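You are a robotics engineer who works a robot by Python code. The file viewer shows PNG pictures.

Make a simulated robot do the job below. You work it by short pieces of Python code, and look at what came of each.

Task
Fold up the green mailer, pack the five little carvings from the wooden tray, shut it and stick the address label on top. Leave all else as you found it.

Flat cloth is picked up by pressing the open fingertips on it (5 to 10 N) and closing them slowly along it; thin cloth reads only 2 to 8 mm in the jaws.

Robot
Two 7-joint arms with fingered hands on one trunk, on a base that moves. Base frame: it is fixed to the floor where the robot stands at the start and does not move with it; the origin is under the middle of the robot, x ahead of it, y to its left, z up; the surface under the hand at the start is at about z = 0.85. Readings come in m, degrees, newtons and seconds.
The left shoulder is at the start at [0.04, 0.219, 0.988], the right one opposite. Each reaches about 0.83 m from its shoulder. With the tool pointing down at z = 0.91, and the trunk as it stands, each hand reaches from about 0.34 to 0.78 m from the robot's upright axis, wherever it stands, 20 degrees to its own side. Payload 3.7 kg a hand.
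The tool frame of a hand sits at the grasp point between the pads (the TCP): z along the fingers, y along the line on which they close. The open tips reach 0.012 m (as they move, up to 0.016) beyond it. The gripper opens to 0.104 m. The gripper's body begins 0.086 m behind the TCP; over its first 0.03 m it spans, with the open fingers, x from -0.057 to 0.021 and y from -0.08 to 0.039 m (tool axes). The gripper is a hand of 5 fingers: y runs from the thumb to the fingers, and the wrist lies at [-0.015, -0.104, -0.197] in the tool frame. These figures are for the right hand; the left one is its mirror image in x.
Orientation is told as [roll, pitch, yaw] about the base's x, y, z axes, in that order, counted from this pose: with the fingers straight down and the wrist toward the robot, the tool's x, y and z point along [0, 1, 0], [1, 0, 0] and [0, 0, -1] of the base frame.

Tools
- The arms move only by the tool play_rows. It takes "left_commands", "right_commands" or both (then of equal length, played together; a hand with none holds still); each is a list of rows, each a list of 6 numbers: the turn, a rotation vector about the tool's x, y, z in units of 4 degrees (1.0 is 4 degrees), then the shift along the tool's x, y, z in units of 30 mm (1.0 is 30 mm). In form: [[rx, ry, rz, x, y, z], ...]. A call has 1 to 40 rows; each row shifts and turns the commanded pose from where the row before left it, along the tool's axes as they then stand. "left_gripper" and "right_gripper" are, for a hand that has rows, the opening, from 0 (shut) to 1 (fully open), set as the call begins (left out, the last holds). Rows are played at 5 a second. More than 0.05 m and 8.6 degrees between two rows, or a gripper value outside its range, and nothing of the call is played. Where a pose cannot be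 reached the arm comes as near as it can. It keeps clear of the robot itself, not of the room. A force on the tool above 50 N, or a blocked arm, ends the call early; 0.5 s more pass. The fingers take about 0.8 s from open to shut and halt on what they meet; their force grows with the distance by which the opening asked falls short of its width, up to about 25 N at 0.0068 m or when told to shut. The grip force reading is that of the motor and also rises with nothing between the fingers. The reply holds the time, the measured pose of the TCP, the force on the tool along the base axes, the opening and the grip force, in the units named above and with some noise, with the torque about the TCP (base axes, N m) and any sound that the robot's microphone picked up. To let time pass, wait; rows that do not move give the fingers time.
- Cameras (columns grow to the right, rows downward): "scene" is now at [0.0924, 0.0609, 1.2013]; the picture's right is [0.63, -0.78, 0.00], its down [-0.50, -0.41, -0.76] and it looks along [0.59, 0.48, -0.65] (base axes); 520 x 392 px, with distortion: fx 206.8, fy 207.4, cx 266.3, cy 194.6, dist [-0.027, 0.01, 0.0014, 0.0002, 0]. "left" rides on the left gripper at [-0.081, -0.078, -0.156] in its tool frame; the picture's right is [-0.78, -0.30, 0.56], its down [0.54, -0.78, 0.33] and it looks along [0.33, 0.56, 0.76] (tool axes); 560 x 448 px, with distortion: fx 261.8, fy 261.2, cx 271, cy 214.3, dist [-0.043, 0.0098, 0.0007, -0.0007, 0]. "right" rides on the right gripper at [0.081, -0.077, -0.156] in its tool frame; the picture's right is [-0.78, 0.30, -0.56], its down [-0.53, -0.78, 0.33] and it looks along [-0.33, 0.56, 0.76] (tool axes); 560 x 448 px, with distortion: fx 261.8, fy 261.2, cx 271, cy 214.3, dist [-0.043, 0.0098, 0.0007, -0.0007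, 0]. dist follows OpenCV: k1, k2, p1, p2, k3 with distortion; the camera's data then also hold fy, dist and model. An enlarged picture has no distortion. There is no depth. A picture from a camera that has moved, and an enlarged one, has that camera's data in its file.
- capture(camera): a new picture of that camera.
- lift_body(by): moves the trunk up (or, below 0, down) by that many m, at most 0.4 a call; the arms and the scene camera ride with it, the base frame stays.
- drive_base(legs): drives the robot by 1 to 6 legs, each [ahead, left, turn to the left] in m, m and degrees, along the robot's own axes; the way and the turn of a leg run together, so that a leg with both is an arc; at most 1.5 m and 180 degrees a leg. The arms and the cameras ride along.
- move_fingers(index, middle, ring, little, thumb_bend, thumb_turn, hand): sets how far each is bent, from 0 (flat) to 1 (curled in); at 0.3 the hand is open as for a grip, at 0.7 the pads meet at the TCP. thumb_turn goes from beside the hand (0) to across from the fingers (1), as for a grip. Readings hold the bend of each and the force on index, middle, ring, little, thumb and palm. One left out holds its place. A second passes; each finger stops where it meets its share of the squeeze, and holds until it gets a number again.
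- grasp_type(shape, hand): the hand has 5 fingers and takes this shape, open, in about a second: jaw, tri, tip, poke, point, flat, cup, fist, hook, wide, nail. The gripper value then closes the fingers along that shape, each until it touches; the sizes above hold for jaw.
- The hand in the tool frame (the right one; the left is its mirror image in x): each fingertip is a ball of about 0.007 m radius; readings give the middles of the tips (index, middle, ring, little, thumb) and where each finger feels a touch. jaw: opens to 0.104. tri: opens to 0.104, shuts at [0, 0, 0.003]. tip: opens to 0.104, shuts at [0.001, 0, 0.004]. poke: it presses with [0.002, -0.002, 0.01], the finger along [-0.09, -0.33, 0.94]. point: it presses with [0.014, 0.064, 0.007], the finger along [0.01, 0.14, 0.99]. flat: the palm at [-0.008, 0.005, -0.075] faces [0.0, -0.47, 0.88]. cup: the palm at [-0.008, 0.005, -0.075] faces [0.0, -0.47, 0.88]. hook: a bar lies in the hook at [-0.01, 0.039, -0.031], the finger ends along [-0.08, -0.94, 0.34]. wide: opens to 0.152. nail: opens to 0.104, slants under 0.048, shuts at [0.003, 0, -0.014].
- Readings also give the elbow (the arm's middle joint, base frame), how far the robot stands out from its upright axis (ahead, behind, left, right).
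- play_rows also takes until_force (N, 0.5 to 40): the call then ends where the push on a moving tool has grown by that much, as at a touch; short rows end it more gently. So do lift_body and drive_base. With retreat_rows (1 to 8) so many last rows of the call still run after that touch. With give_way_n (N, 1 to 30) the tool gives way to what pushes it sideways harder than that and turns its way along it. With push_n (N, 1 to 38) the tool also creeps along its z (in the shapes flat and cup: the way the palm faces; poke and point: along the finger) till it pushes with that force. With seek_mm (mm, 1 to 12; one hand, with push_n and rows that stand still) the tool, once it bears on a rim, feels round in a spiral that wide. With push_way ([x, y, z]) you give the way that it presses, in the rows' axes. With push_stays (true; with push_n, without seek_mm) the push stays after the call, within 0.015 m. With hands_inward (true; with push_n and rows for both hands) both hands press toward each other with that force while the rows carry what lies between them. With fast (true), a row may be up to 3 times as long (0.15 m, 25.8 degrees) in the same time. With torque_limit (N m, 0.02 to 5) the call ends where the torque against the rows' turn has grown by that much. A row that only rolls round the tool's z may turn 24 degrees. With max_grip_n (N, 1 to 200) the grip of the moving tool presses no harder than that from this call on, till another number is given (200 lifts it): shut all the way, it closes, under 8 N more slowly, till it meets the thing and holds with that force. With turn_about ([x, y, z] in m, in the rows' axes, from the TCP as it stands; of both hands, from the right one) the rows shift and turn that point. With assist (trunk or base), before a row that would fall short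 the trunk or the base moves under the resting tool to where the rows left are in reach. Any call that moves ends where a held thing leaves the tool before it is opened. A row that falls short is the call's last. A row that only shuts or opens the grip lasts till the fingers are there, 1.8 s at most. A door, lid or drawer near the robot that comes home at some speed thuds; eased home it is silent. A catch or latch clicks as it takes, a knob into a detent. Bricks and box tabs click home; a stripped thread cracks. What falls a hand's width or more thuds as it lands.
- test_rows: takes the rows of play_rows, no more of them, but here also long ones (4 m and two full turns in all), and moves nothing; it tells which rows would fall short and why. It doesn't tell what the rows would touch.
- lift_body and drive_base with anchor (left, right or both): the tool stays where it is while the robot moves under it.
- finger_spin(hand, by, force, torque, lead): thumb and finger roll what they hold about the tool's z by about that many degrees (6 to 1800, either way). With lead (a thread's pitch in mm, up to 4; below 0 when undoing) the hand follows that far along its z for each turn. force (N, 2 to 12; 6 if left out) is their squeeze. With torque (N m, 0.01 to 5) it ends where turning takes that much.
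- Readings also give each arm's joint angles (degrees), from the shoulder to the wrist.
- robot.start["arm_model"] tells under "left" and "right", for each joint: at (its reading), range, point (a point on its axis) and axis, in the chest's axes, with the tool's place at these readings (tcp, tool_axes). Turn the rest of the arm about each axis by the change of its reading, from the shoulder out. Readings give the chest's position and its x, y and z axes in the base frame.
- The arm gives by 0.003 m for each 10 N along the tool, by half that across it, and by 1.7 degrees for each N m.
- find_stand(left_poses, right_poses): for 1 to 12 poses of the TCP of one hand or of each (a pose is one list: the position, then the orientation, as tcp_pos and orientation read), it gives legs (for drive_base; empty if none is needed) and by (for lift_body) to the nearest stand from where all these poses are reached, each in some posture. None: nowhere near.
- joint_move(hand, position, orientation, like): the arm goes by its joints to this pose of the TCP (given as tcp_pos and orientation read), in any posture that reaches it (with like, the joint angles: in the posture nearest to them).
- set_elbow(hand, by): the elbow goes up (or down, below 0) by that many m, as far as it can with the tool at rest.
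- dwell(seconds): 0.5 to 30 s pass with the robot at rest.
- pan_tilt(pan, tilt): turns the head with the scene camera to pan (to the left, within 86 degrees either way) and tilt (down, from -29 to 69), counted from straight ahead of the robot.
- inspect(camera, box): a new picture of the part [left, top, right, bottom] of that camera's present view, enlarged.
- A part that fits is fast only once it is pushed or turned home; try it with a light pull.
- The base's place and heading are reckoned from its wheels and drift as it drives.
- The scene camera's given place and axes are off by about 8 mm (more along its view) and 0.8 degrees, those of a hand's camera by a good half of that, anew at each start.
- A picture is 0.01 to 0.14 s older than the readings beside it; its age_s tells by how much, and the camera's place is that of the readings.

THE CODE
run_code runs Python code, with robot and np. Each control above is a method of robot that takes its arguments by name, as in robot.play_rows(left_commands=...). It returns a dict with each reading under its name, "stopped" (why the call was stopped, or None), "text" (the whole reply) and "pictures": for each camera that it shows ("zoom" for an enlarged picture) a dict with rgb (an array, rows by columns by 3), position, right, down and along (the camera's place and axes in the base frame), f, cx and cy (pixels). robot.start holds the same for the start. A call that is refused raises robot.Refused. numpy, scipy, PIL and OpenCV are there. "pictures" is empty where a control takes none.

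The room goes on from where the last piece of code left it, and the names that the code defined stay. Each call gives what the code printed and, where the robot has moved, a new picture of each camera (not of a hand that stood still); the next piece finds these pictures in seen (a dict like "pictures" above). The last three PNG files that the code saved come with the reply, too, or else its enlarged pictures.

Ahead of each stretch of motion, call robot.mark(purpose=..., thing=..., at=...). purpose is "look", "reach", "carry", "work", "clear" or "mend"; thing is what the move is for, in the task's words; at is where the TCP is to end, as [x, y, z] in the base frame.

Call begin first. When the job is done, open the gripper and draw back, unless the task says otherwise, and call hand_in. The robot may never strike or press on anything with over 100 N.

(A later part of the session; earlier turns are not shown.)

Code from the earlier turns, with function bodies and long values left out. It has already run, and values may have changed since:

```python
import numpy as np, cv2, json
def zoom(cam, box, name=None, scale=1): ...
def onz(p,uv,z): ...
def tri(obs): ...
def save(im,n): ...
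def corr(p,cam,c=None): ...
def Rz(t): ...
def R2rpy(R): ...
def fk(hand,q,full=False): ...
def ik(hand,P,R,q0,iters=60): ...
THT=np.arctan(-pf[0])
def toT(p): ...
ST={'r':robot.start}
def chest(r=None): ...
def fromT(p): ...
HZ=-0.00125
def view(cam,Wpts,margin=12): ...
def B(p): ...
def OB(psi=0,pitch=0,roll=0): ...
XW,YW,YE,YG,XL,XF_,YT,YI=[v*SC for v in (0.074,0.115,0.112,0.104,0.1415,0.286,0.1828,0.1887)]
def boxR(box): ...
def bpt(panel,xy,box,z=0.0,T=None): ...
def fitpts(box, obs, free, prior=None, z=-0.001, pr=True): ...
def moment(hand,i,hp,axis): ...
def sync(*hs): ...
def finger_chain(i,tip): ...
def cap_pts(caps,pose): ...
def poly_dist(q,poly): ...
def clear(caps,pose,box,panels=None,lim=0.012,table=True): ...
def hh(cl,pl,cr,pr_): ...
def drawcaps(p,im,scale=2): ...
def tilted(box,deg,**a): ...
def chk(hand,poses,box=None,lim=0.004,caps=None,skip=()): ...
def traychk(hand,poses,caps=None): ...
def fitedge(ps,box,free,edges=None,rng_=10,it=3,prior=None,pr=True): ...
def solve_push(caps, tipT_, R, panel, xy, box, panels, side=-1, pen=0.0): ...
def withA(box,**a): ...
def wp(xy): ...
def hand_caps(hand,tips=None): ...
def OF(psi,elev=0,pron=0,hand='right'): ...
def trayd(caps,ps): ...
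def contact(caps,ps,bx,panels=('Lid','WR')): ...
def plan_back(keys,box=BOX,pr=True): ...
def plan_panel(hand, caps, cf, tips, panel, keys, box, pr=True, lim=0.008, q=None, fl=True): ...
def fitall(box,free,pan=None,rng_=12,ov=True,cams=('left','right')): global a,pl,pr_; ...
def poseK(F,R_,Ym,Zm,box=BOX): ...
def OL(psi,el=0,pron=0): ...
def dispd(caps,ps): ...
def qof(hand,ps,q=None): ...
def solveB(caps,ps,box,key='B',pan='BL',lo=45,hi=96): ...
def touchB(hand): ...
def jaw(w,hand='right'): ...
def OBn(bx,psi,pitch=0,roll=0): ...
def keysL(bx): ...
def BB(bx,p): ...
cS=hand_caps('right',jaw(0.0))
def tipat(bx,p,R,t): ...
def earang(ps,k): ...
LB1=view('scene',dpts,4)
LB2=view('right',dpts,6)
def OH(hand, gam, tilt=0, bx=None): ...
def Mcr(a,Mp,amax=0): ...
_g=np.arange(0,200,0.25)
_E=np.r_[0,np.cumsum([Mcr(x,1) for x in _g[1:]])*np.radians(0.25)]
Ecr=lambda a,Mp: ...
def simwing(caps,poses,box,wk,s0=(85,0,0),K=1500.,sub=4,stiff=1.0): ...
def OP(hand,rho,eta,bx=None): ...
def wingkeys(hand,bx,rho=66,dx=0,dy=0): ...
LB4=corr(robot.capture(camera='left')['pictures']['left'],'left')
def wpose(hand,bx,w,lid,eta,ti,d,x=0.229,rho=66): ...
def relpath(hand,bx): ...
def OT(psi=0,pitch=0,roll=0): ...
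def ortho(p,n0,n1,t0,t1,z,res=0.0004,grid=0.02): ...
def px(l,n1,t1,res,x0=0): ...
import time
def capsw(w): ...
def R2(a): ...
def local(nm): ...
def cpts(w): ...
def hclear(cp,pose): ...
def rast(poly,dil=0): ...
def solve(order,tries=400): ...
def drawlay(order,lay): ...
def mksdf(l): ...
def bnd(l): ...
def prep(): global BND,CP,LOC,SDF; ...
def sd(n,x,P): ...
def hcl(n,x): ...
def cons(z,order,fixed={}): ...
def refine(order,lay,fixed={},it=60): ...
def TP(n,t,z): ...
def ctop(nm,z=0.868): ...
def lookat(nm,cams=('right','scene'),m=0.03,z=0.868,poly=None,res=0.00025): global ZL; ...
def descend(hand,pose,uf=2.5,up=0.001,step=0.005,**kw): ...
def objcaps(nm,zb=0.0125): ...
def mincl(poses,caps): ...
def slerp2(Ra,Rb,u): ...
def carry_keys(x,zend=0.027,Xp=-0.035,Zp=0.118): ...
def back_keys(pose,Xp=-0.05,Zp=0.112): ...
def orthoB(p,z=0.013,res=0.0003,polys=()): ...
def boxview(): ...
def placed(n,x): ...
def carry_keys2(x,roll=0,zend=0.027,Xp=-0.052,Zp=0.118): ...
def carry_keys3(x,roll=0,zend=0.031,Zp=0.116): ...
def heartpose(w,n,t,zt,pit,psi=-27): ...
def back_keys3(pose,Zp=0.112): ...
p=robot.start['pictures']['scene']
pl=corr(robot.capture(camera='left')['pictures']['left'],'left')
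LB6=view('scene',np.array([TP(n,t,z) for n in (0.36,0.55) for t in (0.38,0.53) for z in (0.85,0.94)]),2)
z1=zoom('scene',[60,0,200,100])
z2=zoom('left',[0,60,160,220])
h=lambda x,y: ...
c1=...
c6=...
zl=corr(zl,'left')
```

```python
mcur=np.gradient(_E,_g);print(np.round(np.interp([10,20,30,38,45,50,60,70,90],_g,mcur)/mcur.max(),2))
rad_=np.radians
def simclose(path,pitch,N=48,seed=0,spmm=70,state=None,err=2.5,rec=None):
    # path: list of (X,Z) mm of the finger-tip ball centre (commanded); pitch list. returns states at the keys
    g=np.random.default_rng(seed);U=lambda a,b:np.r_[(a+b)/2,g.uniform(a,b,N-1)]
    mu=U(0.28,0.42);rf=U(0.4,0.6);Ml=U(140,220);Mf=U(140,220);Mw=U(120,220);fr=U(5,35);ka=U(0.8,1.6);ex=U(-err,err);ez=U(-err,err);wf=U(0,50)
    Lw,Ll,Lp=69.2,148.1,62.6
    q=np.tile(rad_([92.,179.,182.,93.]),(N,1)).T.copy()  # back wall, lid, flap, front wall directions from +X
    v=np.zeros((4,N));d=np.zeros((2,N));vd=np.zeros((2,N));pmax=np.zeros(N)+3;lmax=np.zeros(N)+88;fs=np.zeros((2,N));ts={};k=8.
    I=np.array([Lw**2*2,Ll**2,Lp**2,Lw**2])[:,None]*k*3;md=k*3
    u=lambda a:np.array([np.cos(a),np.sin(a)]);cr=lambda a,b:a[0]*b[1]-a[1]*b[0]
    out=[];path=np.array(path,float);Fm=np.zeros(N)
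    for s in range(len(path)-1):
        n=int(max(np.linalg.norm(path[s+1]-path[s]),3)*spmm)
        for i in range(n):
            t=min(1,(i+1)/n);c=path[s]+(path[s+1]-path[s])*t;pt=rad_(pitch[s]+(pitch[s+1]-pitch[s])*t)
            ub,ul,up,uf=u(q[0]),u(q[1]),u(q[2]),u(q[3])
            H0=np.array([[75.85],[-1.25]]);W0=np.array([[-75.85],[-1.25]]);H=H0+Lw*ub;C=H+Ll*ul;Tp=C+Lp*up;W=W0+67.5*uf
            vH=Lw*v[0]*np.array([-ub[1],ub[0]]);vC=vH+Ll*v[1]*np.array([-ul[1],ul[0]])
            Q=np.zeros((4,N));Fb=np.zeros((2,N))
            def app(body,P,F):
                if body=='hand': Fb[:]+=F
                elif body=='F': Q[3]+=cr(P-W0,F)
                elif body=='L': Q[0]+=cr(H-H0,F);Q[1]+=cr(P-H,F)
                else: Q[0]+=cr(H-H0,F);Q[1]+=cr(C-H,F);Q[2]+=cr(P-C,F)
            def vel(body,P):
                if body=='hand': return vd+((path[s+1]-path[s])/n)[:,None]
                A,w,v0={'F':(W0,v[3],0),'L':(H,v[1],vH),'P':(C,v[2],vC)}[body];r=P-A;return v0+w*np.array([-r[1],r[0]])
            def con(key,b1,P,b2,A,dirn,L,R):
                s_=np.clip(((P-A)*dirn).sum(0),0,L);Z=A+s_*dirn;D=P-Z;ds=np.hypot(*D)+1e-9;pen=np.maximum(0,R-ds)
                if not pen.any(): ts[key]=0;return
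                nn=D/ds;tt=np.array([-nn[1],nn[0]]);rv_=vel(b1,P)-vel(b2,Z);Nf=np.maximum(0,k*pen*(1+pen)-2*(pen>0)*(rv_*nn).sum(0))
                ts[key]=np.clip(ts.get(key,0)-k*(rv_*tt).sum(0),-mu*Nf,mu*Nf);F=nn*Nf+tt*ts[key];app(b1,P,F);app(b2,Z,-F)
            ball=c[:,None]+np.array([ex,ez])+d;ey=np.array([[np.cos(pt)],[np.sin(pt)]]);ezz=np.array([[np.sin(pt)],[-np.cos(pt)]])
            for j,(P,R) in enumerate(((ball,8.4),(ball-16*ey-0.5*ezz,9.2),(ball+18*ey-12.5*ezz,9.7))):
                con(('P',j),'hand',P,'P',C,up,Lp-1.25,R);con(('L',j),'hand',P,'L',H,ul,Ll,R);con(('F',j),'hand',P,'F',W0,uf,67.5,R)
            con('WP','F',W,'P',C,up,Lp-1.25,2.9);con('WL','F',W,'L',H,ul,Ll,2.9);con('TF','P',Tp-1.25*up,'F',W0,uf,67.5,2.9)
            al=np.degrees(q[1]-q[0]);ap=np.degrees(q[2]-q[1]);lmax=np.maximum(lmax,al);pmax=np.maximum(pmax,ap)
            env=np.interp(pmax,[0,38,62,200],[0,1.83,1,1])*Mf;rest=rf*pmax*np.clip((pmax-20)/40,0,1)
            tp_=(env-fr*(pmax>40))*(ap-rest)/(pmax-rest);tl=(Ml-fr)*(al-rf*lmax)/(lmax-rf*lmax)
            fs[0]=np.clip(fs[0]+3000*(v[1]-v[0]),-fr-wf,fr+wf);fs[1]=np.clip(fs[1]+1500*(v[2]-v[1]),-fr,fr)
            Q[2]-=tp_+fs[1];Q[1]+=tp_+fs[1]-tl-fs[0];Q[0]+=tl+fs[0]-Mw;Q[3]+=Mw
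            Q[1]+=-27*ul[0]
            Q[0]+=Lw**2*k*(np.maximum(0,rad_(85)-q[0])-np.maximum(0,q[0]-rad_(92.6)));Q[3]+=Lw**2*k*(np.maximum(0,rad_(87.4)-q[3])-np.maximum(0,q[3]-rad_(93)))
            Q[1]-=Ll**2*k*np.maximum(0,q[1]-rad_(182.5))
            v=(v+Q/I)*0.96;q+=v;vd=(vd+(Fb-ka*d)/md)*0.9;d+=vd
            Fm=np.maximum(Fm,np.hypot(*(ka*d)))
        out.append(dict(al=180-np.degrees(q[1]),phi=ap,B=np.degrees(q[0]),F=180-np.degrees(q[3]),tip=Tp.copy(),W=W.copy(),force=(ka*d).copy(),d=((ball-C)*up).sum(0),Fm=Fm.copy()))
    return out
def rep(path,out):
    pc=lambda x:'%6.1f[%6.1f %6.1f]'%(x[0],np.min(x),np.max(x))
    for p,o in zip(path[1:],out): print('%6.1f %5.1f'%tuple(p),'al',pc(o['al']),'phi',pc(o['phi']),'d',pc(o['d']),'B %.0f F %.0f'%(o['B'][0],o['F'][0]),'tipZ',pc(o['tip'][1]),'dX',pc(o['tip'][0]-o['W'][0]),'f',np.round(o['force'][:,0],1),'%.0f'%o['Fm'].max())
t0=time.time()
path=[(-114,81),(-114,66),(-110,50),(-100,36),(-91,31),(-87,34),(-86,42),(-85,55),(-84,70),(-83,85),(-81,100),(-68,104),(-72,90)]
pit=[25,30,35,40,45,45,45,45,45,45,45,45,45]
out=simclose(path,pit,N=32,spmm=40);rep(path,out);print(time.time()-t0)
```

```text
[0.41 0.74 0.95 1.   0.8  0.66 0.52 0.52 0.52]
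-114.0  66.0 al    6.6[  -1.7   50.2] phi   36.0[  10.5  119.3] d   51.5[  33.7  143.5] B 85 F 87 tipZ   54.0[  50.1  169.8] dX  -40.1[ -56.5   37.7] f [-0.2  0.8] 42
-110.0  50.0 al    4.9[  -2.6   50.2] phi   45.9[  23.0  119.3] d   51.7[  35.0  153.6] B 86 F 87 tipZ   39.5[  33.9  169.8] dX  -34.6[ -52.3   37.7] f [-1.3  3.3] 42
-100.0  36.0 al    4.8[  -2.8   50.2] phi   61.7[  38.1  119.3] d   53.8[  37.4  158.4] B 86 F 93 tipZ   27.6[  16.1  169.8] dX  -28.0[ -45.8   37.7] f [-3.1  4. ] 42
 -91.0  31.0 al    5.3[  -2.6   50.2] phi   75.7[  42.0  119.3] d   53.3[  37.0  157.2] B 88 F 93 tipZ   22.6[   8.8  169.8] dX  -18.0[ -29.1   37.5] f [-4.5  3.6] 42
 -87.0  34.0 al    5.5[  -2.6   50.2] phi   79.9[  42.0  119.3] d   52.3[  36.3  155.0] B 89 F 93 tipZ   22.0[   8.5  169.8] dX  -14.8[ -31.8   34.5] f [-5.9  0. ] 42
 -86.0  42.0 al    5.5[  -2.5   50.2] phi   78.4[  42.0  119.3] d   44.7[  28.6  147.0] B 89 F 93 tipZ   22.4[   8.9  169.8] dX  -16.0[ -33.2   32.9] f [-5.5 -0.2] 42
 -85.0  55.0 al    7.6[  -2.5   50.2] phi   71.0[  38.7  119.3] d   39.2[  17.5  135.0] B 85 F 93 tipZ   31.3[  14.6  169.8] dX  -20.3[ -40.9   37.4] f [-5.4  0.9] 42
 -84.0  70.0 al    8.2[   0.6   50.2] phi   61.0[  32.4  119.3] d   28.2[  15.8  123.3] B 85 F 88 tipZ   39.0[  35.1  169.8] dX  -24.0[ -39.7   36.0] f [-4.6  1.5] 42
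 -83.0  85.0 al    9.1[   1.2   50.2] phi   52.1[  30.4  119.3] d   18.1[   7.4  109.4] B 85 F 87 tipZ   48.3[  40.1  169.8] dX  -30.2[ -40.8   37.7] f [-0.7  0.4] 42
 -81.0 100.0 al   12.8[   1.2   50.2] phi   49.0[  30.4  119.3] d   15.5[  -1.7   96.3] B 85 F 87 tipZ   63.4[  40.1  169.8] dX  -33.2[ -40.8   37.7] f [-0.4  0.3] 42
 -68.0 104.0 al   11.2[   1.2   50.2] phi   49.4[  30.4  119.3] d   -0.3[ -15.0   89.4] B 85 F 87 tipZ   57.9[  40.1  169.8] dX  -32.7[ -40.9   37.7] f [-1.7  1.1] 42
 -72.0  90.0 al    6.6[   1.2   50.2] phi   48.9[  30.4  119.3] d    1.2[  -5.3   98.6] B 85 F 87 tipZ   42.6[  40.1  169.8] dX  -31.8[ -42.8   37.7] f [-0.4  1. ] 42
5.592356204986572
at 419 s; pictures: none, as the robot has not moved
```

```python
t0=time.time()
for path in ([(-114,89),(-114,66),(-108,50),(-98,37),(-86,30),(-79,32),(-78,42),(-78,55),(-78,70),(-77,85),(-75,100),(-66,104),(-72,90)],
             [(-108,89),(-106,68),(-100,52),(-92,42),(-82,38),(-74,40),(-74,50),(-76,62),(-78,76),(-77,90),(-74,106),(-64,110),(-70,92)]):
    pit=[20,30,35,40,45,45,45,45,45,45,45,45,45]
    out=simclose(path,pit,N=32,spmm=50);rep(path,out);print(time.time()-t0)
```

```text
-114.0  66.0 al    1.0[   0.8    1.9] phi   19.3[  15.4   21.6] d   37.4[  33.9   47.4] B 92 F 87 tipZ   50.7[  48.6   54.7] dX  -54.5[ -56.5  -46.8] f [0.1 4.3] 5
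-108.0  50.0 al    1.4[   0.4    3.3] phi   36.5[  31.3   38.1] d   37.3[  33.4   48.7] B 92 F 88 tipZ   35.7[  31.7   41.9] dX  -47.3[ -51.9  -41.1] f [-2.3  8.3] 11
 -98.0  37.0 al    0.4[   0.4    3.8] phi   57.6[  43.8   64.1] d   38.5[  35.4   48.4] B 91 F 93 tipZ   16.5[  13.0   27.9] dX  -35.0[ -45.8  -28.7] f [-3.7  4.8] 11
 -86.0  30.0 al    0.4[   0.4    4.4] phi   76.7[  70.8   80.5] d   38.8[  35.4   48.3] B 91 F 93 tipZ    8.2[   7.7   18.5] dX  -16.6[ -22.5  -13.9] f [-6.1  3.9] 11
 -79.0  32.0 al    0.5[   0.4    4.5] phi   78.8[  76.4   86.1] d   38.3[  34.9   47.8] B 91 F 94 tipZ    8.0[   6.6   18.4] dX  -14.2[ -16.9   -6.6] f [-12.1   1.8] 17
 -78.0  42.0 al    0.8[   0.6    4.7] phi   77.8[  75.5   84.9] d   31.6[  29.2   40.8] B 91 F 94 tipZ    8.9[   8.7   19.2] dX  -15.3[ -17.7   -9.4] f [-11.9  -1.3] 17
 -78.0  55.0 al    1.4[   0.6    6.4] phi   76.0[  59.4   80.8] d   19.8[  16.4   34.3] B 91 F 93 tipZ   11.1[   9.1   24.1] dX  -17.4[ -32.9  -14.0] f [-9.  -0.6] 17
 -78.0  70.0 al    5.5[   3.6   12.2] phi   59.4[  49.1   78.2] d   18.6[  11.7   35.6] B 85 F 92 tipZ   31.2[  29.8   41.7] dX  -28.8[ -36.4  -13.8] f [-5.5  1.6] 17
 -77.0  85.0 al    6.8[   5.2   17.9] phi   50.5[  40.8   80.6] d    9.2[   4.2   36.0] B 85 F 87 tipZ   42.0[  40.4   57.6] dX  -30.5[ -37.2   -7.6] f [-0.9  0.5] 17
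 -75.0 100.0 al   11.2[   9.2   23.7] phi   48.9[  39.9   82.7] d    7.5[   3.2   36.6] B 85 F 87 tipZ   58.2[  53.2   73.4] dX  -33.0[ -38.5   -5.8] f [-0.7  0.4] 17
 -66.0 104.0 al   10.4[   8.6   26.7] phi   49.0[  39.3   95.6] d   -3.5[  -7.6   35.3] B 85 F 87 tipZ   55.5[  48.7   75.7] dX  -32.8[ -38.8    7.3] f [-1.4  0.9] 17
 -72.0  90.0 al    6.5[   4.4   21.0] phi   47.8[  39.0   92.6] d    1.0[  -8.4   35.0] B 85 F 87 tipZ   43.1[  34.1   61.4] dX  -32.6[ -42.3    3.8] f [-0.4  1.1] 17
10.514346361160278
-106.0  68.0 al    0.9[   0.7    1.9] phi   19.1[  14.8   21.9] d   29.2[  26.1   38.5] B 92 F 87 tipZ   50.8[  48.2   55.2] dX  -54.6[ -56.6  -47.0] f [-0.2  5.1] 6
-100.0  52.0 al    0.4[   0.3    3.0] phi   35.6[  31.5   38.1] d   28.8[  25.0   40.4] B 92 F 91 tipZ   32.9[  30.7   40.8] dX  -51.2[ -51.8  -41.9] f [-2.8  8.5] 13
 -92.0  42.0 al    0.4[   0.3    3.8] phi   59.5[  42.2   68.2] d   30.7[  25.7   46.5] B 91 F 93 tipZ   15.4[  11.1   29.6] dX  -33.2[ -46.8  -15.5] f [-4.7  5.7] 24
 -82.0  38.0 al    0.4[   0.4    3.8] phi   76.2[  66.0   79.2] d   29.6[  26.5   45.1] B 91 F 93 tipZ    8.3[   7.8   17.7] dX  -17.0[ -27.0  -11.3] f [-7.9  5.1] 24
 -74.0  40.0 al    0.5[   0.4    4.0] phi   77.7[  75.4   81.1] d   29.2[  25.6   44.7] B 90 F 94 tipZ    8.2[   7.7   17.7] dX  -15.1[ -17.7  -10.4] f [-15.3   3.1] 24
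 -74.0  50.0 al    1.1[   0.7    4.6] phi   77.0[  71.8   80.0] d   24.6[  21.6   39.3] B 90 F 94 tipZ   10.1[   9.2   20.0] dX  -16.2[ -21.3  -12.1] f [-14.2  -1.4] 24
 -76.0  62.0 al    3.3[   1.9    6.6] phi   65.3[  50.3   77.4] d   18.5[  13.9   28.4] B 87 F 93 tipZ   21.1[  14.0   29.8] dX  -26.4[ -37.6  -11.7] f [-10.1   2. ] 24
 -78.0  76.0 al    5.8[   4.1   10.4] phi   52.1[  44.2   68.3] d   14.7[   8.2   26.5] B 85 F 89 tipZ   37.2[  29.6   41.5] dX  -31.3[ -37.0  -18.7] f [-4.   1.8] 24
 -77.0  90.0 al    8.3[   4.6   10.0] phi   49.2[  40.0   56.5] d    9.0[   0.7   13.3] B 85 F 87 tipZ   47.9[  30.4   54.6] dX  -32.1[ -38.1  -24.5] f [-0.8  0.5] 24
 -74.0 106.0 al   12.9[   4.6   14.5] phi   47.5[  39.1   56.5] d    6.9[ -13.8   10.2] B 85 F 87 tipZ   65.2[  30.4   72.7] dX  -34.1[ -38.9  -24.5] f [-0.6  0.4] 24
 -64.0 110.0 al   12.1[   4.6   13.6] phi   47.5[  38.4   56.5] d   -5.1[ -23.1   -1.6] B 85 F 87 tipZ   62.4[  30.4   72.3] dX  -34.0[ -39.3  -24.5] f [-1.3  0.9] 24
 -70.0  92.0 al    6.4[   4.6    7.8] phi   46.6[  38.0   56.5] d   -1.7[ -10.1    1.8] B 85 F 87 tipZ   43.9[  30.4   49.7] dX  -33.4[ -42.1  -24.5] f [-0.4  1.1] 24
20.47409749031067
at 419 s; pictures: none, as the robot has not moved
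```

```python
def hand2d(w):
    c={n:(a_,b_,r_) for n,a_,b_,r_ in capsw(w) if n!='palm'};t=c['thumb3'][1];f=lambda p:(p-t)[1:]*1000
    segs=[(f(c['thumb3'][1]),f(c['thumb3'][0]),8.),(f(c['thumb2'][1]),f(c['thumb2'][0]),8.5),(f(c['thenar'][1]),f(c['thenar'][0]),15.),(f(np.array([0,0.017,-0.077])),f(np.array([0,-0.05,-0.128])),16.),(f(c['index1'][0]),f(c['index1'][1]),9.5)]
    balls=[(f(c['thumb3'][1]),8.),(f(c['thumb3'][0]),8.5),(f(c['middle3'][1]),7.2)]
    return segs,balls,t
def simclose(path,w=0.09,N=48,seed=0,spmm=50,err=2.5,start='open',notch=0):
    g=np.random.default_rng(seed);U=lambda a,b:np.r_[(a+b)/2,g.uniform(a,b,N-1)]
    mu=U(0.28,0.42);rf=U(0.42,0.58);Ml=U(140,220);Mf=Ml*U(0.85,1.05);Mw=U(120,220);fr=U(5,35);ka=U(0.8,1.6);ex=U(-err,err);ez=U(-err,err);wf=U(0,40)
    Lw,Ll,Lp=69.2,148.1,62.6;segs,balls,_=hand2d(w)
    if start=='open': q=np.tile(rad_([85.,81.,81.,93.]),(N,1)).T.copy();pmax=np.zeros(N)+1;lmax=np.zeros(N)+1
    else: q=np.tile(rad_([85.,180-start[0],180-start[0]+start[1],93.]),(N,1)).T.copy();pmax=np.zeros(N)+start[2];lmax=np.zeros(N)+90
    v=np.zeros((4,N));d=np.zeros((2,N));vd=np.zeros((2,N));fs=np.zeros((2,N));ts={};k=8.
    I=np.array([Lw**2*2,Ll**2,Lp**2,Lw**2])[:,None]*k*4;md=k*4
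    u=lambda a:np.array([np.cos(a),np.sin(a)]);cr=lambda a,b:a[0]*b[1]-a[1]*b[0]
    out=[];path=np.array(path,float);H0=np.array([[75.85],[-1.25]]);W0=np.array([[-75.85],[-1.25]])
    def crease(a,amax,M):
        env=np.interp(amax,[0,10,20,30,38,45,50,60,200],[0,.79,1.42,1.83,1.92,1.54,1.27,1,1])*M;rest=rf*amax*np.clip((amax-20)/40,0,1)
        return (env-fr*np.clip((amax-30)/20,0,1))*(a-rest)/(amax-rest)
    for s in range(len(path)-1):
        dp=path[s+1]-path[s];n=int(max(np.hypot(*dp[:2]),abs(dp[2])*1.5,3)*spmm);Fm=np.zeros(N);seen_=set()
        for i in range(n):
            c=path[s]+dp*(i+1)/n;pt=rad_(c[2]);wv=rad_(dp[2])/n
            ub,ul,up,uf=u(q[0]),u(q[1]),u(q[2]),u(q[3]);H=H0+Lw*ub;C=H+Ll*ul;Tp=C+Lp*up;W=W0+67.5*uf
            vH=Lw*v[0]*np.array([-ub[1],ub[0]]);vC=vH+Ll*v[1]*np.array([-ul[1],ul[0]]);Q=np.zeros((4,N));Fb=np.zeros((2,N))
            O=c[:2,None]+np.array([ex,ez])+d
            def app(body,P,F):
                if body=='hand': Fb[:]+=F
                elif body=='F': Q[3]+=cr(P-W0,F)
                elif body=='L': Q[0]+=cr(H-H0,F);Q[1]+=cr(P-H,F)
                else: Q[0]+=cr(H-H0,F);Q[1]+=cr(C-H,F);Q[2]+=cr(P-C,F)
            def vel(body,P):
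                A,w_,v0={'F':(W0,v[3],0),'L':(H,v[1],vH),'P':(C,v[2],vC),'hand':(O,wv,vd+(dp[:2]/n)[:,None])}[body];r=P-A;return v0+w_*np.array([-r[1],r[0]])
            def con(key,b1,P,b2,A,dirn,L,R):
                s_=np.minimum(np.maximum(((P-A)*dirn).sum(0),0),L);Z=A+s_*dirn;D=P-Z;ds=np.hypot(D[0],D[1])+1e-9
                if ds.min()>=R: ts[key]=0;return
                pen=np.maximum(0,R-ds);nn=D/ds;tt=np.array([-nn[1],nn[0]]);rv_=vel(b1,P)-vel(b2,Z);Nf=np.maximum(0,k*pen*(1+pen)-2*(pen>0)*(rv_*nn).sum(0))
                ts[key]=np.clip(ts.get(key,0)-k*(rv_*tt).sum(0),-mu*Nf,mu*Nf);F=nn*Nf+tt*ts[key];app(b1,P,F);app(b2,Z,-F)
                if Nf[0]>0.3: seen_.add(key)
            M=np.array([[np.cos(pt),np.sin(pt)],[np.sin(pt),-np.cos(pt)]])
            for j,(b_,R) in enumerate(balls):
                P=O+(M@b_)[:,None];con('P%d'%j,'hand',P,'P',C,up,Lp-1.25,R+1.25)
                if j!=1: con('L%d'%j,'hand',P,'L',H,ul,Ll,R+1.25)
                if j==0: con('F%d'%j,'hand',P,'F',W0,uf,67.5-notch,R+1.25)
            for j,(a_,b_,R) in enumerate(segs):
                A=O+(M@a_)[:,None];L=np.linalg.norm(b_-a_);dn=(M@(b_-a_)/L)[:,None]
                if j<3: con('E%d'%j,'P',Tp-1.25*up,'hand',A,dn,L,R+1.25)
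                if j>0: con('C%d'%j,'L',C,'hand',A,dn,L,R+1.25)
            con('WP','F',W,'P',C,up,Lp-1.25,2.7);con('WL','F',W,'L',H,ul,Ll,2.7);con('TF','P',Tp-1.25*up,'F',W0,uf,67.5,2.7)
            al=np.degrees(q[1]-q[0]);ap=np.degrees(q[2]-q[1]);lmax=np.maximum(lmax,al);pmax=np.maximum(pmax,ap)
            tp_=crease(ap,pmax,Mf);tl=crease(al,lmax,Ml)
            fs[0]=np.clip(fs[0]+3000*(v[1]-v[0]),-fr-wf,fr+wf);fs[1]=np.clip(fs[1]+1500*(v[2]-v[1]),-fr,fr)
            Q[2]-=tp_+fs[1];Q[1]+=tp_+fs[1]-tl-fs[0]-27*ul[0];Q[0]+=tl+fs[0]-Mw;Q[3]+=Mw
            Q[0]+=Lw**2*k*(np.maximum(0,rad_(85)-q[0])-np.maximum(0,q[0]-rad_(92.6)));Q[3]+=Lw**2*k*(np.maximum(0,rad_(87.4)-q[3])-np.maximum(0,q[3]-rad_(93)))
            Q[1]-=Ll**2*k*np.maximum(0,q[1]-rad_(182))
            v=(v+Q/I)*0.97;q+=v;vd=(vd+(Fb-ka*d)/md)*0.9;d+=vd;Fm=np.maximum(Fm,np.hypot(*(ka*d)))
        out.append(dict(al=180-np.degrees(q[1]),phi=ap,B=np.degrees(q[0]),F=180-np.degrees(q[3]),tip=Tp.copy(),W=W.copy(),force=(ka*d).copy(),d=((O-C)*up).sum(0),Fm=Fm,con=sorted(seen_)))
    return out
def rep(path,out):
    pc=lambda x:'%4.0f[%4.0f %4.0f]'%(x[0],np.min(x),np.max(x))
    for p,o in zip(path[1:],out): print('%4.0f %3.0f %3.0f'%tuple(p),'al',pc(o['al']),'phi',pc(o['phi']),'d',pc(o['d']),'B %.0f F %.0f'%(o['B'][0],o['F'][0]),'tipZ',pc(o['tip'][1]),'dX',pc(o['tip'][0]-o['W'][0]),'f',np.round(o['force'][:,0],1),'%.0f'%o['Fm'].max(),' '.join(o['con']))
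print(hand2d(0.09))
def arc(a,r=188,off=9,hx=78): a=rad_(a);return (hx+r*np.cos(a)+off*np.sin(a),68+r*np.sin(a)-off*np.cos(a))
path1=[(128,254,12)]+[(*arc(a),p_) for a,p_ in ((90,12),(105,13),(120,15),(135,17),(150,20),(165,22),(178,25))]+[(-112,64,28),(-108,50,32),(-99,39,36),(-90,33,38),(-104,40,36),(-128,58,32),(-142,82,26),(-140,104,20)]
t0=time.time();out=simclose(path1,N=24,spmm=25);rep(path1,out);print(time.time()-t0)
```

```text
([(array([0., 0.]), array([  3.6   , -20.7455]), 8.0), (array([  3.6   , -20.7455]), array([  9.04  , -46.9891]), 8.5), (array([ 14.626 , -64.0475]), array([ 25.    , -95.7273]), 15.0), (array([ 72.    , -80.7273]), array([   5.    , -131.7273]), 16.0), (array([ 79.    , -73.7273]), array([105.05  , -43.3728]), 9.5)], [(array([0., 0.]), 8.0), (array([  3.6   , -20.7455]), 8.5), (array([107. ,   0.5]), 7.2)], array([ 0.    , -0.055 ,  0.0037]))
  87 256  12 al   89[  89   90] phi    1[   1    2] d   40[  37   42] B 85 F 87 tipZ  278[ 278  279] dX  157[ 155  159] f [ 0.6 -0.2] 1 P1
  38 252  13 al   77[  77   78] phi    1[   1    2] d   39[  36   41] B 93 F 87 tipZ  273[ 272  274] dX  104[ 102  107] f [ 1.  -0.1] 1 P0 P1
  -8 235  15 al   63[  62   64] phi    3[   1    4] d   37[  34   38] B 93 F 87 tipZ  253[ 252  255] dX   52[  50   55] f [1.8 0.4] 2 P0
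 -49 207  17 al   47[  47   49] phi    4[   2    5] d   35[  33   37] B 93 F 87 tipZ  220[ 218  223] dX    7[   5   10] f [1.8 0.9] 3 P0
 -80 170  20 al   32[  31   33] phi    3[   1    4] d   35[  32   36] B 93 F 87 tipZ  176[ 173  179] dX  -29[ -30  -27] f [0.9 0.8] 2 P0
-101 125  22 al   16[  15   17] phi    3[   1    3] d   34[  32   44] B 93 F 87 tipZ  124[ 121  127] dX  -51[ -52  -42] f [0.6 0.9] 1 P0
-110  84  25 al    3[   2    4] phi    3[   1    3] d   34[  32   45] B 93 F 87 tipZ   75[  73   78] dX  -58[ -58  -49] f [0.3 1. ] 1 P0
-112  64  28 al    1[   0    2] phi   14[   9   18] d   35[  32   46] B 93 F 87 tipZ   55[  51   59] dX  -57[ -58  -47] f [0.8 7. ] 9 P0 WP
-108  50  32 al    1[   0    3] phi   31[  21   38] d   35[  30   48] B 93 F 88 tipZ   39[  32   48] dX  -51[ -55  -41] f [-2.3 12.1] 15 P0 WP
 -99  39  36 al    0[   0    4] phi   56[  36   63] d   37[  32   49] B 91 F 93 tipZ   17[  14   32] dX  -36[ -51  -28] f [-3.5  4.7] 15 P0 WL WP
 -90  33  38 al    0[   0    5] phi   73[  65   81] d   38[  34   49] B 91 F 93 tipZ    9[   8   21] dX  -20[ -28  -14] f [-4.2  3.2] 14 P0 WP
-104  40  36 al    1[   0    4] phi   57[  52   65] d   40[  36   51] B 93 F 91 tipZ   17[  15   28] dX  -35[ -40  -26] f [-1.4  0.8] 7 P0 WP
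-128  58  32 al   18[  17   19] phi   40[  35   55] d   84[  82   87] B 85 F 87 tipZ   89[  76   93] dX  -37[ -40  -29] f [0.2 0.3] 2 E0 L2 P0 WP
-142  82  26 al   22[  20   23] phi   40[  35   55] d   95[  89   96] B 85 F 87 tipZ  104[  82  109] dX  -35[ -37  -29] f [0.2 0.2] 1 L2
-140 104  20 al   27[  20   29] phi   40[  35   55] d   95[  74   97] B 85 F 87 tipZ  122[  82  127] dX  -31[ -33  -28] f [0.  0.1] 0 
18.135879516601562
at 419 s; pictures: none, as the robot has not moved
```

```python
path2=[(-130,108,18),(-117,108,18),(-104,101,19),(-90,92,20),(-78,82,20),(-69,79,20),(-69,79,12),(-69,79,4),(-71,80,-1),(-90,82,-1),(-120,82,-2),(-135,76,-2)]
t0=time.time();out=simclose(path2,N=32,spmm=40,start=(27,38,73));rep(path2,out);print(time.time()-t0)
```

```text
-117 108  18 al   32[  28   34] phi   38[  35   40] d   77[  71   80] B 85 F 87 tipZ  141[ 126  151] dX  -25[ -31  -23] f [-0. -0.] 1 L2
-104 101  19 al   34[  31   36] phi   38[  35   57] d   68[  63   76] B 85 F 87 tipZ  146[ 120  155] dX  -23[ -25  -19] f [-1.   0.6] 3 E1 L2
 -90  92  20 al   37[  34   38] phi   46[  40   76] d   71[  65   79] B 84 F 87 tipZ  145[ 111  153] dX  -17[ -20   -6] f [-9.3 10.3] 18 E1 L2
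 -78  82  20 al   39[  35   41] phi   54[  44   90] d   74[  67   81] B 83 F 87 tipZ  145[ 101  154] dX  -11[ -16    7] f [-15.6  23.1] 34 E1 L2
 -69  79  20 al   46[  34   88] phi   78[  26  101] d   85[ -50   89] B 84 F 87 tipZ  142[  95  271] dX    7[  -5  127] f [-4.6 24.3] 128 E1 L2
 -69  79  12 al   30[   9   65] phi  105[  30  108] d   63[   4   76] B 85 F 87 tipZ   81[  69  227] dX   18[ -49   40] f [-2.2  4.6] 71 E0 E1 L2 P0 P1
 -69  79   4 al   17[  10   59] phi   98[  30  104] d   29[   7   76] B 84 F 87 tipZ   49[  42  224] dX   11[ -46   29] f [-4.2  5.5] 12 E0 L2 P0
 -71  80  -1 al    8[   4   58] phi   88[  30   99] d    4[  -1   78] B 84 F 87 tipZ   26[  17  223] dX    5[ -47   29] f [-3.5  5.7] 18 L2 P0 TF
 -90  82  -1 al    6[   3   58] phi   88[  28   92] d    1[  -4   83] B 85 F 87 tipZ   20[  13  223] dX    5[ -53   29] f [1.4 3. ] 18 L2 P0 TF
-120  82  -2 al    2[   1   58] phi   85[  -5   94] d   -4[  -9  126] B 85 F 87 tipZ   11[   7  223] dX    5[ -56   29] f [0.8 1.9] 13 L2 TF
-135  76  -2 al   -1[  -2   58] phi   82[ -16   92] d   -5[ -15  141] B 85 F 87 tipZ    2[   0  223] dX    6[ -56   29] f [0.5 1.6] 11 L2 TF
13.719588041305542
at 419 s; pictures: none, as the robot has not moved
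```

```python
def tuckkey(X,Z,al,w=0.09):
    # pitch such that the finger tips just rest on the lid at elevation al
    b=hand2d(w)[1][2][0];a=rad_(al);nrm=np.array([np.sin(a),np.cos(a)]);best=None
    ps=np.arange(-15,50,0.25);P=np.array([X,Z])+np.c_[np.cos(rad_(ps))*b[0]+np.sin(rad_(ps))*b[1],np.sin(rad_(ps))*b[0]-np.cos(rad_(ps))*b[1]]
    dd=(P-[81.9,67.7])@nrm-8.45;return (X,Z,float(ps[np.abs(dd).argmin()]))
for w in (0.09,0.075):
    path2=[tuckkey(-130,92,22,w),tuckkey(-117,92,22,w),tuckkey(-104,86,23,w),tuckkey(-90,81,26,w),tuckkey(-78,79,29,w),tuckkey(-69,79,31,w),tuckkey(-69,79,22,w),tuckkey(-69,79,14,w),tuckkey(-80,82,10,w),tuckkey(-110,82,5,w),tuckkey(-125,78,-1,w)]
    t0=time.time();out=simclose(path2,w=w,N=32,spmm=40,start=(19,38,73));rep(path2,out);print(time.time()-t0)
```

```text
-117  92  13 al   23[  21   25] phi   37[  33   40] d   73[  73   73] B 84 F 87 tipZ  110[ 104  120] dX  -35[ -36  -33] f [-5.   3.9] 10 E0 L2
-104  86  14 al   25[  23   27] phi   45[  40   49] d   73[  73   74] B 83 F 87 tipZ  108[ 103  119] dX  -29[ -32  -28] f [-13.3  10. ] 23 E0 L2
 -90  81  16 al   27[  10   32] phi   84[  53   87] d   66[  28   76] B 85 F 87 tipZ   82[  51  114] dX   -4[ -30   -1] f [-2.8  2.8] 28 E0 L2 P0
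 -78  79  16 al   27[   6   33] phi   96[  49   99] d   64[  13   74] B 85 F 87 tipZ   78[  41   99] dX    8[ -31   11] f [-2.8  0.5] 25 E0 L2 P0
 -69  79  15 al   28[   4   34] phi  105[  33  107] d   63[   3   73] B 85 F 87 tipZ   77[  46   92] dX   17[ -40   20] f [-2.8  0.3] 17 E0 P0
 -69  79   9 al   24[   4   28] phi  103[  32  107] d   50[   3   55] B 85 F 87 tipZ   68[  47   75] dX   15[ -41   19] f [-2.3  3.5] 17 E0 L2 P0
 -69  79   5 al   18[   4   22] phi   99[  32  105] d   32[   3   40] B 85 F 87 tipZ   52[  47   64] dX   12[ -41   17] f [-3.8  5.1] 20 L2 P0
 -80  82   2 al   14[   5   18] phi   91[  40   98] d   22[  10   29] B 86 F 87 tipZ   43[  36   53] dX    4[ -37    5] f [2.3 3.6] 20 L2 P0 TF
-110  82   1 al    7[   5   10] phi   88[  40   98] d    8[   3   35] B 85 F 87 tipZ   23[  19   48] dX    5[ -38    5] f [1.1 2.2] 8 L2 TF
-125  78  -2 al   -0[  -2    2] phi   83[  38   93] d   -5[ -15   32] B 85 F 87 tipZ    5[   1   35] dX    6[ -46    6] f [0.6 1.8] 9 L2 TF
9.289716958999634
-117  92  19 al   22[  21   24] phi   37[  33   40] d   71[  69   71] B 85 F 87 tipZ  108[ 103  116] dX  -35[ -37  -34] f [-3.1  2.2] 6 E0 L2
-104  86  22 al   24[  22   25] phi   44[  40   47] d   71[  70   71] B 83 F 87 tipZ  105[ 101  114] dX  -31[ -33  -30] f [-12.4   7. ] 19 E0 L2
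 -90  81  26 al   28[  26   30] phi   59[  54   69] d   71[  71   72] B 83 F 87 tipZ  103[  98  110] dX  -21[ -25  -14] f [-15.8  11.5] 28 E0 L2
 -78  79  27 al   32[  29   35] phi   75[  65   98] d   73[  67   74] B 83 F 87 tipZ  104[  80  111] dX   -7[ -15   10] f [-13.7  16. ] 27 E0 L2
 -69  79  26 al   31[  29   38] phi  103[  77  105] d   68[  66   74] B 85 F 87 tipZ   84[  79  115] dX   16[  -3   18] f [-2.7  1.3] 26 E0 L2 P0
 -69  79  15 al   23[  21   26] phi  103[  98  106] d   47[  45   50] B 85 F 87 tipZ   64[  60   70] dX   15[  10   18] f [-2.6  2.6] 23 E0 L2 P0
 -69  79   8 al   16[  14   19] phi   98[  91  105] d   28[  25   32] B 85 F 87 tipZ   47[  42   54] dX   11[   3   18] f [-4.3  4. ] 8 L2 P0
 -80  82   4 al   12[  11   16] phi   90[  90   92] d   18[  15   23] B 85 F 87 tipZ   38[  33   47] dX    4[   3    4] f [1.6 2.7] 8 L2 P0 TF
-110  82   2 al    6[   5    9] phi   87[  87   95] d    7[   2    9] B 85 F 87 tipZ   22[  18   27] dX    5[   5    5] f [0.9 1.9] 5 L2 TF
-125  78  -2 al   -0[  -1    1] phi   83[  82   93] d   -5[ -14   -4] B 85 F 87 tipZ    5[   2    9] dX    6[   6    6] f [0.5 1.6] 3 L2 TF
9.147849798202515
at 419 s; pictures: none, as the robot has not moved
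```

```python
w=0.115;print(hand2d(w)[0][:2])
for st,z0 in (((22,38,73),104),((32,38,73),132)):
    path2=[(-132,z0,6),(-118,z0-2,6),(-104,z0*0.6+79*0.4,9),(-90,z0*0.3+79*0.7,12),(-78,81,14),(-69,79,14)]
    t0=time.time();out=simclose(path2,w=w,N=32,spmm=40,start=st);rep(path2,out)
def thumbpose(X,Y,Z,pit,w=0.115,psi=0):
    R=OB(psi,pit);return (B([X,Y,Z])-R@hand2d(w)[2],R)
def holdpose(w=0.11,pit=22,X=0.005,Y=0.1175,Z=0.077,psi=-90):
    R=OB(psi,pit);tp=jaw(w,'left');return (B([X,Y,Z])-R@((tp[0]+tp[1])/2),R)
c_,A_=chest();base=np.r_[ST['r']['robot x, y, heading'][:2],0]
def chat(n,t,dz=0,dh=0): return (fromT([n,t,0])+Rz(rad_(dh))@(c_-base)+[0,0,dz],Rz(rad_(dh))@A_)
def qat(hand,ps,ch,q):
    for s in (q,):
        qq,e=ik(hand,ch[1].T@(ps[0]-ch[0]),ch[1].T@ps[1],np.array(s,float))
        if e>1e-3: qq,e=ik(hand,ch[1].T@(ps[0]-ch[0]),ch[1].T@ps[1],qq)
    el=toT(ch[1]@fk(hand,qq,True)[2][3]+ch[0]);return qq,e,el
for n,t in ((-0.05,0.10),(-0.09,0.14),(-0.05,0.17)):
    ch=chat(n,t);print('stand',n,t)
    q=[60,25,-70,100,40,-70,60]
    for nm,ps in (('hook',thumbpose(0.13,0.01,0.26,14)),('mid',thumbpose(-0.06,0.01,0.21,16)),('fold',thumbpose(-0.09,0.01,0.028,31)),('push',thumbpose(-0.13,0.0,0.12,6)),('in',thumbpose(-0.069,0.0,0.079,14))):
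        q,e,el=qat('right',ps,ch,q);print('  ',nm,np.round(q),'%.3f'%e,np.round(el,2))
    q=ST['r']['left_joint angles']
    for nm,ps in (('hold',holdpose()),('hold75',holdpose(psi=-80)),('label',(TP(0.396,0.454,0.925),OT(0,88))),('stick',(B([-0.05,-0.026,0.095]),OB(0,76)))):
        q,e,el=qat('left',ps,ch,q);print('  L',nm,np.round(q),'%.3f'%e,np.round(el,2))
print([robot.start['arm_model']['left']['range']])
```

```text
[(array([0., 0.]), array([  6.1, -20. ]), 8.0), (array([  6.1, -20. ]), array([ 15.04, -45.2 ]), 8.5)]
-118 102   6 al   29[  26   32] phi   42[  38   48] d   80[  75   81] B 84 F 87 tipZ  126[ 110  136] dX  -28[ -31  -25] f [-2.9  2.5] 6 E1 L2
-104  94   9 al   34[  29   37] phi   63[  58   68] d   84[  76   86] B 84 F 87 tipZ  119[ 102  128] dX  -16[ -19  -12] f [-3.6  3. ] 8 E1 L2
 -90  86  12 al   36[  31   39] phi   81[  77   84] d   86[  76   90] B 84 F 87 tipZ  109[  94  118] dX   -2[  -5    2] f [-3.2  0.8] 7 E1 L2
 -78  81  14 al   37[  31   40] phi   94[  90   97] d   87[  75   92] B 84 F 87 tipZ  104[  88  112] dX    9[   6   13] f [-2.9  0.6] 4 E1
 -69  79  14 al   38[  32   41] phi  103[  99  106] d   87[  74   93] B 84 F 87 tipZ  101[  86  110] dX   19[  16   22] f [-2.8  0.6] 4 E1
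-118 130   6 al   34[  33   42] phi   38[  35   39] d   78[  75   88] B 85 F 87 tipZ  145[ 141  174] dX  -24[ -25  -10] f [0. 0.] 0 
-104 111   9 al   36[  34   43] phi   59[  44   62] d   80[  77   85] B 84 F 87 tipZ  130[ 123  163] dX  -15[ -18   -8] f [-2.7  0.9] 4 E1 P1
 -90  95  12 al   37[  35   46] phi   79[  65   82] d   82[  77   95] B 84 F 87 tipZ  114[ 107  149] dX   -3[  -6    2] f [-3.2  0.9] 6 E1 P1
 -78  81  14 al   35[  33   45] phi   95[  72   97] d   83[  77   96] B 85 F 87 tipZ  100[  93  142] dX    9[   1   13] f [-2.7  0.9] 20 E1 P1
 -69  79  14 al   36[  34   47] phi  103[  74  106] d   83[  76   96] B 84 F 87 tipZ   97[  90  145] dX   18[   4   22] f [-2.8  0.7] 29 E1 P1
stand -0.05 0.1
   hook [ 94.   3. -65.  45.  40. -72.  44.] 0.000 [ 0.31 -0.11  1.2 ]
   mid [  84.   20.  -69.  107.   35. -101.   74.] 0.000 [ 0.29 -0.21  1.14]
   fold [ 62.  23. -89. 116.  -5. -97.  91.] 0.000 [ 0.26 -0.22  1.03]
   push [  71.   23.  -71.  117.   34. -106.   81.] 0.000 [ 0.28 -0.22  1.08]
   in [ 69.  24. -76. 109.  22. -93.  79.] 0.000 [ 0.27 -0.23  1.07]
  L hold [ 60.  30. -49.  56. 113. -83. -80.] 0.000 [0.24 0.47 1.04]
  L hold75 [ 53.  36. -45.  71. 109. -72. -68.] 0.000 [0.21 0.5  1.02]
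  L label [ -10.   -5.   33.  100.  143.  -48. -131.] 0.000 [-0.05  0.31  0.85]
  L stick [ -19.  -21.  -13.  100.  135.  -26. -170.] 0.106 [-0.09  0.21  0.88]
stand -0.09 0.14
   hook [ 98.  -3. -63.  21.  44. -61.  30.] 0.000 [ 0.26 -0.04  1.22]
   mid [ 83.  25. -68. 102.  36. -94.  68.] 0.000 [ 0.24 -0.19  1.14]
   fold [ 60.  29. -83. 113.  -5. -87.  86.] 0.000 [ 0.2  -0.21  1.03]
   push [ 71.  29. -69. 113.  36. -98.  74.] 0.000 [ 0.22 -0.21  1.08]
   in [ 68.  29. -73. 104.  24. -85.  73.] 0.000 [ 0.22 -0.21  1.07]
  L hold [ 67.  18. -50.  37. 110. -84. -86.] 0.000 [0.24 0.45 1.06]
  L hold75 [ 59.  26. -47.  58. 106. -73. -71.] 0.000 [0.21 0.49 1.03]
  L label [  -4.  -10.   31.   98.  138.  -46. -134.] 0.000 [-0.06  0.32  0.85]
  L stick [ -10.  -21.   -7.   91.  134.  -26. -170.] 0.151 [-0.08  0.25  0.87]
stand -0.05 0.17
   hook [ 92.  13. -64.  53.  42. -73.  40.] 0.000 [ 0.3  -0.1   1.19]
   mid [ 82.  32. -66. 113.  38. -98.  70.] 0.000 [ 0.27 -0.2   1.14]
   fold [ 57.  36. -84. 123.  -7. -90.  87.] 0.000 [ 0.22 -0.22  1.03]
   push [  70.   36.  -68.  124.   37. -100.   77.] 0.000 [ 0.24 -0.22  1.08]
   in [ 66.  36. -72. 115.  24. -88.  75.] 0.000 [ 0.24 -0.22  1.06]
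  L hold [ 60.  24. -51.  59. 110. -77. -75.] 0.000 [0.25 0.51 1.03]
  L hold75 [ 55.  30. -49.  74. 104. -66. -61.] 0.000 [0.23 0.54 1.01]
  L label [ -12.  -15.   29.  105.  137.  -48. -135.] 0.000 [-0.05  0.32  0.86]
  L stick [ -21.  -21.  -13.   93.  133.  -29. -170.] 0.171 [-0.1   0.28  0.89]
[[[-66.0, 170.0], [-23.0, 147.0], [-147.0, 147.0], [2.0, 144.0], [-164.0, 164.0], [-115.0, 115.0], [-172.0, 172.0]]]
at 419 s; pictures: none, as the robot has not moved
```

```python
def pl_(ps): return [round(float(v),4) for v in ps[0]]+[round(float(v),2) for v in R2rpy(ps[1])]
def fstand(L=None,R=None):
    kw={}
    if L: kw['left_poses']=[pl_(p) for p in L]
    if R: kw['right_poses']=[pl_(p) for p in R]
    t=robot.find_stand(**kw);return t['text']
RC=[thumbpose(0.13,0.01,0.27,14),thumbpose(-0.06,0.01,0.21,16),thumbpose(-0.09,0.01,0.028,31),thumbpose(-0.14,0.0,0.12,6),thumbpose(-0.069,0.0,0.079,14)]
LH=[holdpose(psi=-88)]
print('close',fstand(LH,RC))
for ps_ in (0,-15):
    LL=[(TP(0.396,0.454,0.925),OT(ps_,88)),(B([-0.05,-0.026,0.095]),OB(ps_,76))]
    print('L label',ps_,fstand(LL));print('  all',fstand(LH+LL,RC))
for ps_ in (25,40):
    RL=[(TP(0.396,0.44,0.925),OT(ps_,88)),(B([-0.05,-0.04,0.095]),OB(ps_,78))]
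    print('R label',ps_,fstand(None,RL));print('  all',fstand(LH,RC+RL))
```

```text
close legs: [[0.0, 0.15, 0.0]]
by: 0.0
L label 0 legs: [[0.0, 0.075, 0.0]]
by: 0.0
  all legs: [[0.0, 0.15, 0.0]]
by: 0.0
L label -15 legs: [[0.075, 0.075, 0.0]]
by: 0.0
  all legs: [[0.0, 0.15, 0.0]]
by: 0.0
R label 25 legs: [[0.075, 0.3, 0.0]]
by: 0.0
  all legs: [[0.0, 0.45, 0.0], [0.0, 0.0, -15.0]]
by: 0.0
R label 40 legs: [[-0.075, 0.225, 0.0]]
by: -0.1
  all legs: [[-0.075, 0.3, 0.0]]
by: 0.0
at 419 s; pictures: scene
```

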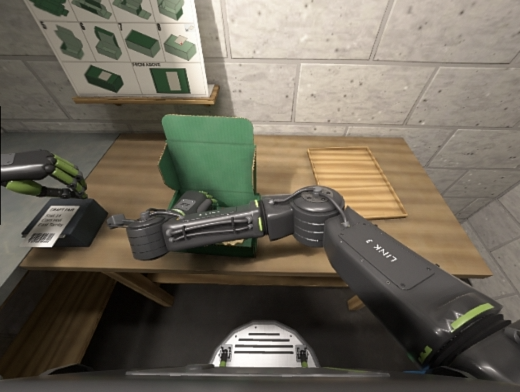

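```python
RNG={hd:np.array(robot.start['arm_model'][hd]['range']) for hd in('left','right')}
def marg(hd,q): return float(np.minimum(q-RNG[hd][:,0],RNG[hd][:,1]-q).min())
def family(hd,ps,ch,n=14,seed=0):
    g=np.random.default_rng(seed);S=[]
    for i in range(n):
        q0=np.array([g.uniform(-20,90),g.uniform(-10,70),g.uniform(-110,30),g.uniform(60,130),g.uniform(-140,140),g.uniform(-90,60),g.uniform(-130,130)])
        q,e,el=qat(hd,ps,ch,q0)
        if e<1.5e-3: S.append((marg(hd,q),q,el))
    return sorted(S,key=lambda s:-s[0])
t0=time.time()
for n,t in ((0.086,0.07),(0.02,0.04)):
    ch=chat(n,t);print('stand',n,t)
    for nm,ps in (('label',(TP(0.396,0.454,0.925),OT(0,88))),('stick',(B([-0.05,-0.026,0.095]),OB(0,76)))):
        for m_,q,el in family('left',ps,ch,n=16)[:6]: print('  ',nm,round(m_),np.round(q),np.round(el,2))
print(time.time()-t0)
```

```text
stand 0.086 0.07
   label 24 [-42.  15.  23. 109.  10.  54.  20.] [-0.07  0.38  0.93]
   label 20 [-32.  -3.  39. 109. -20.  56.  47.] [-0.03  0.29  0.89]
   label 18 [-30.  -5.  41. 109. -23.  57.  50.] [-0.02  0.28  0.89]
   label 18 [-30.  -5.  41. 109. -23.  57.  50.] [-0.02  0.28  0.89]
   label 15 [-28.  -8.  44. 109. -28.  59.  54.] [-0.01  0.26  0.88]
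   label 14 [ -26.   -9.   46.  109.  149.  -60. -124.] [-0.    0.26  0.88]
   stick 30 [ 13.  16. -84. 114. -98. -79.  84.] [0.2  0.36 0.87]
   stick 30 [  -4.   12.  -68.  114. -109.  -62.   89.] [0.11 0.34 0.85]
   stick 30 [  -5.   11.  -66.  114. -111.  -60.   90.] [0.1  0.34 0.85]
   stick 30 [  -8.   10.  -64.  114. -113.  -58.   91.] [0.09 0.33 0.85]
   stick 30 [ 13.  16. -84. 114.  83.  80. -96.] [0.2  0.36 0.87]
   stick 27 [-18.   4. -54. 114.  55.  46. -81.] [0.04 0.3  0.86]
stand 0.02 0.04
   label 35 [-31.  21.  21. 101.  11.  49.  21.] [-0.07  0.38  0.91]
   label 29 [-37.  46.   1. 101.  49.  64.  -8.] [-0.05  0.49  0.98]
   label 27 [-22.   4.  36. 101. -21.  51.  47.] [-0.04  0.3   0.87]
   label 26 [-20.   3.  38. 101. -24.  52.  49.] [-0.04  0.29  0.87]
   label 24 [-19.   1.  40. 101. -27.  53.  51.] [-0.03  0.28  0.86]
   label 22 [-18.  -1.  42. 101. -31.  54.  54.] [-0.02  0.27  0.86]
   stick 31 [ 13.  20. -72. 113. -93. -69.  90.] [0.14 0.35 0.87]
   stick 31 [  -5.   10.  -53.  113. -108.  -48.   95.] [0.05 0.3  0.85]
   stick 31 [  -6.    9.  -51.  113. -110.  -46.   96.] [0.04 0.3  0.85]
   stick 31 [ 18.  21. -77. 113.  90.  74. -90.] [0.16 0.36 0.88]
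   stick 27 [ -12.    4.  -45.  113. -118.  -39.  100.] [0.01 0.27 0.85]
   stick 26 [ -12.    3.  -44.  113. -119.  -38.  101.] [0.01 0.27 0.85]
3.2750730514526367
at 419 s; pictures: none, as the robot has not moved
```

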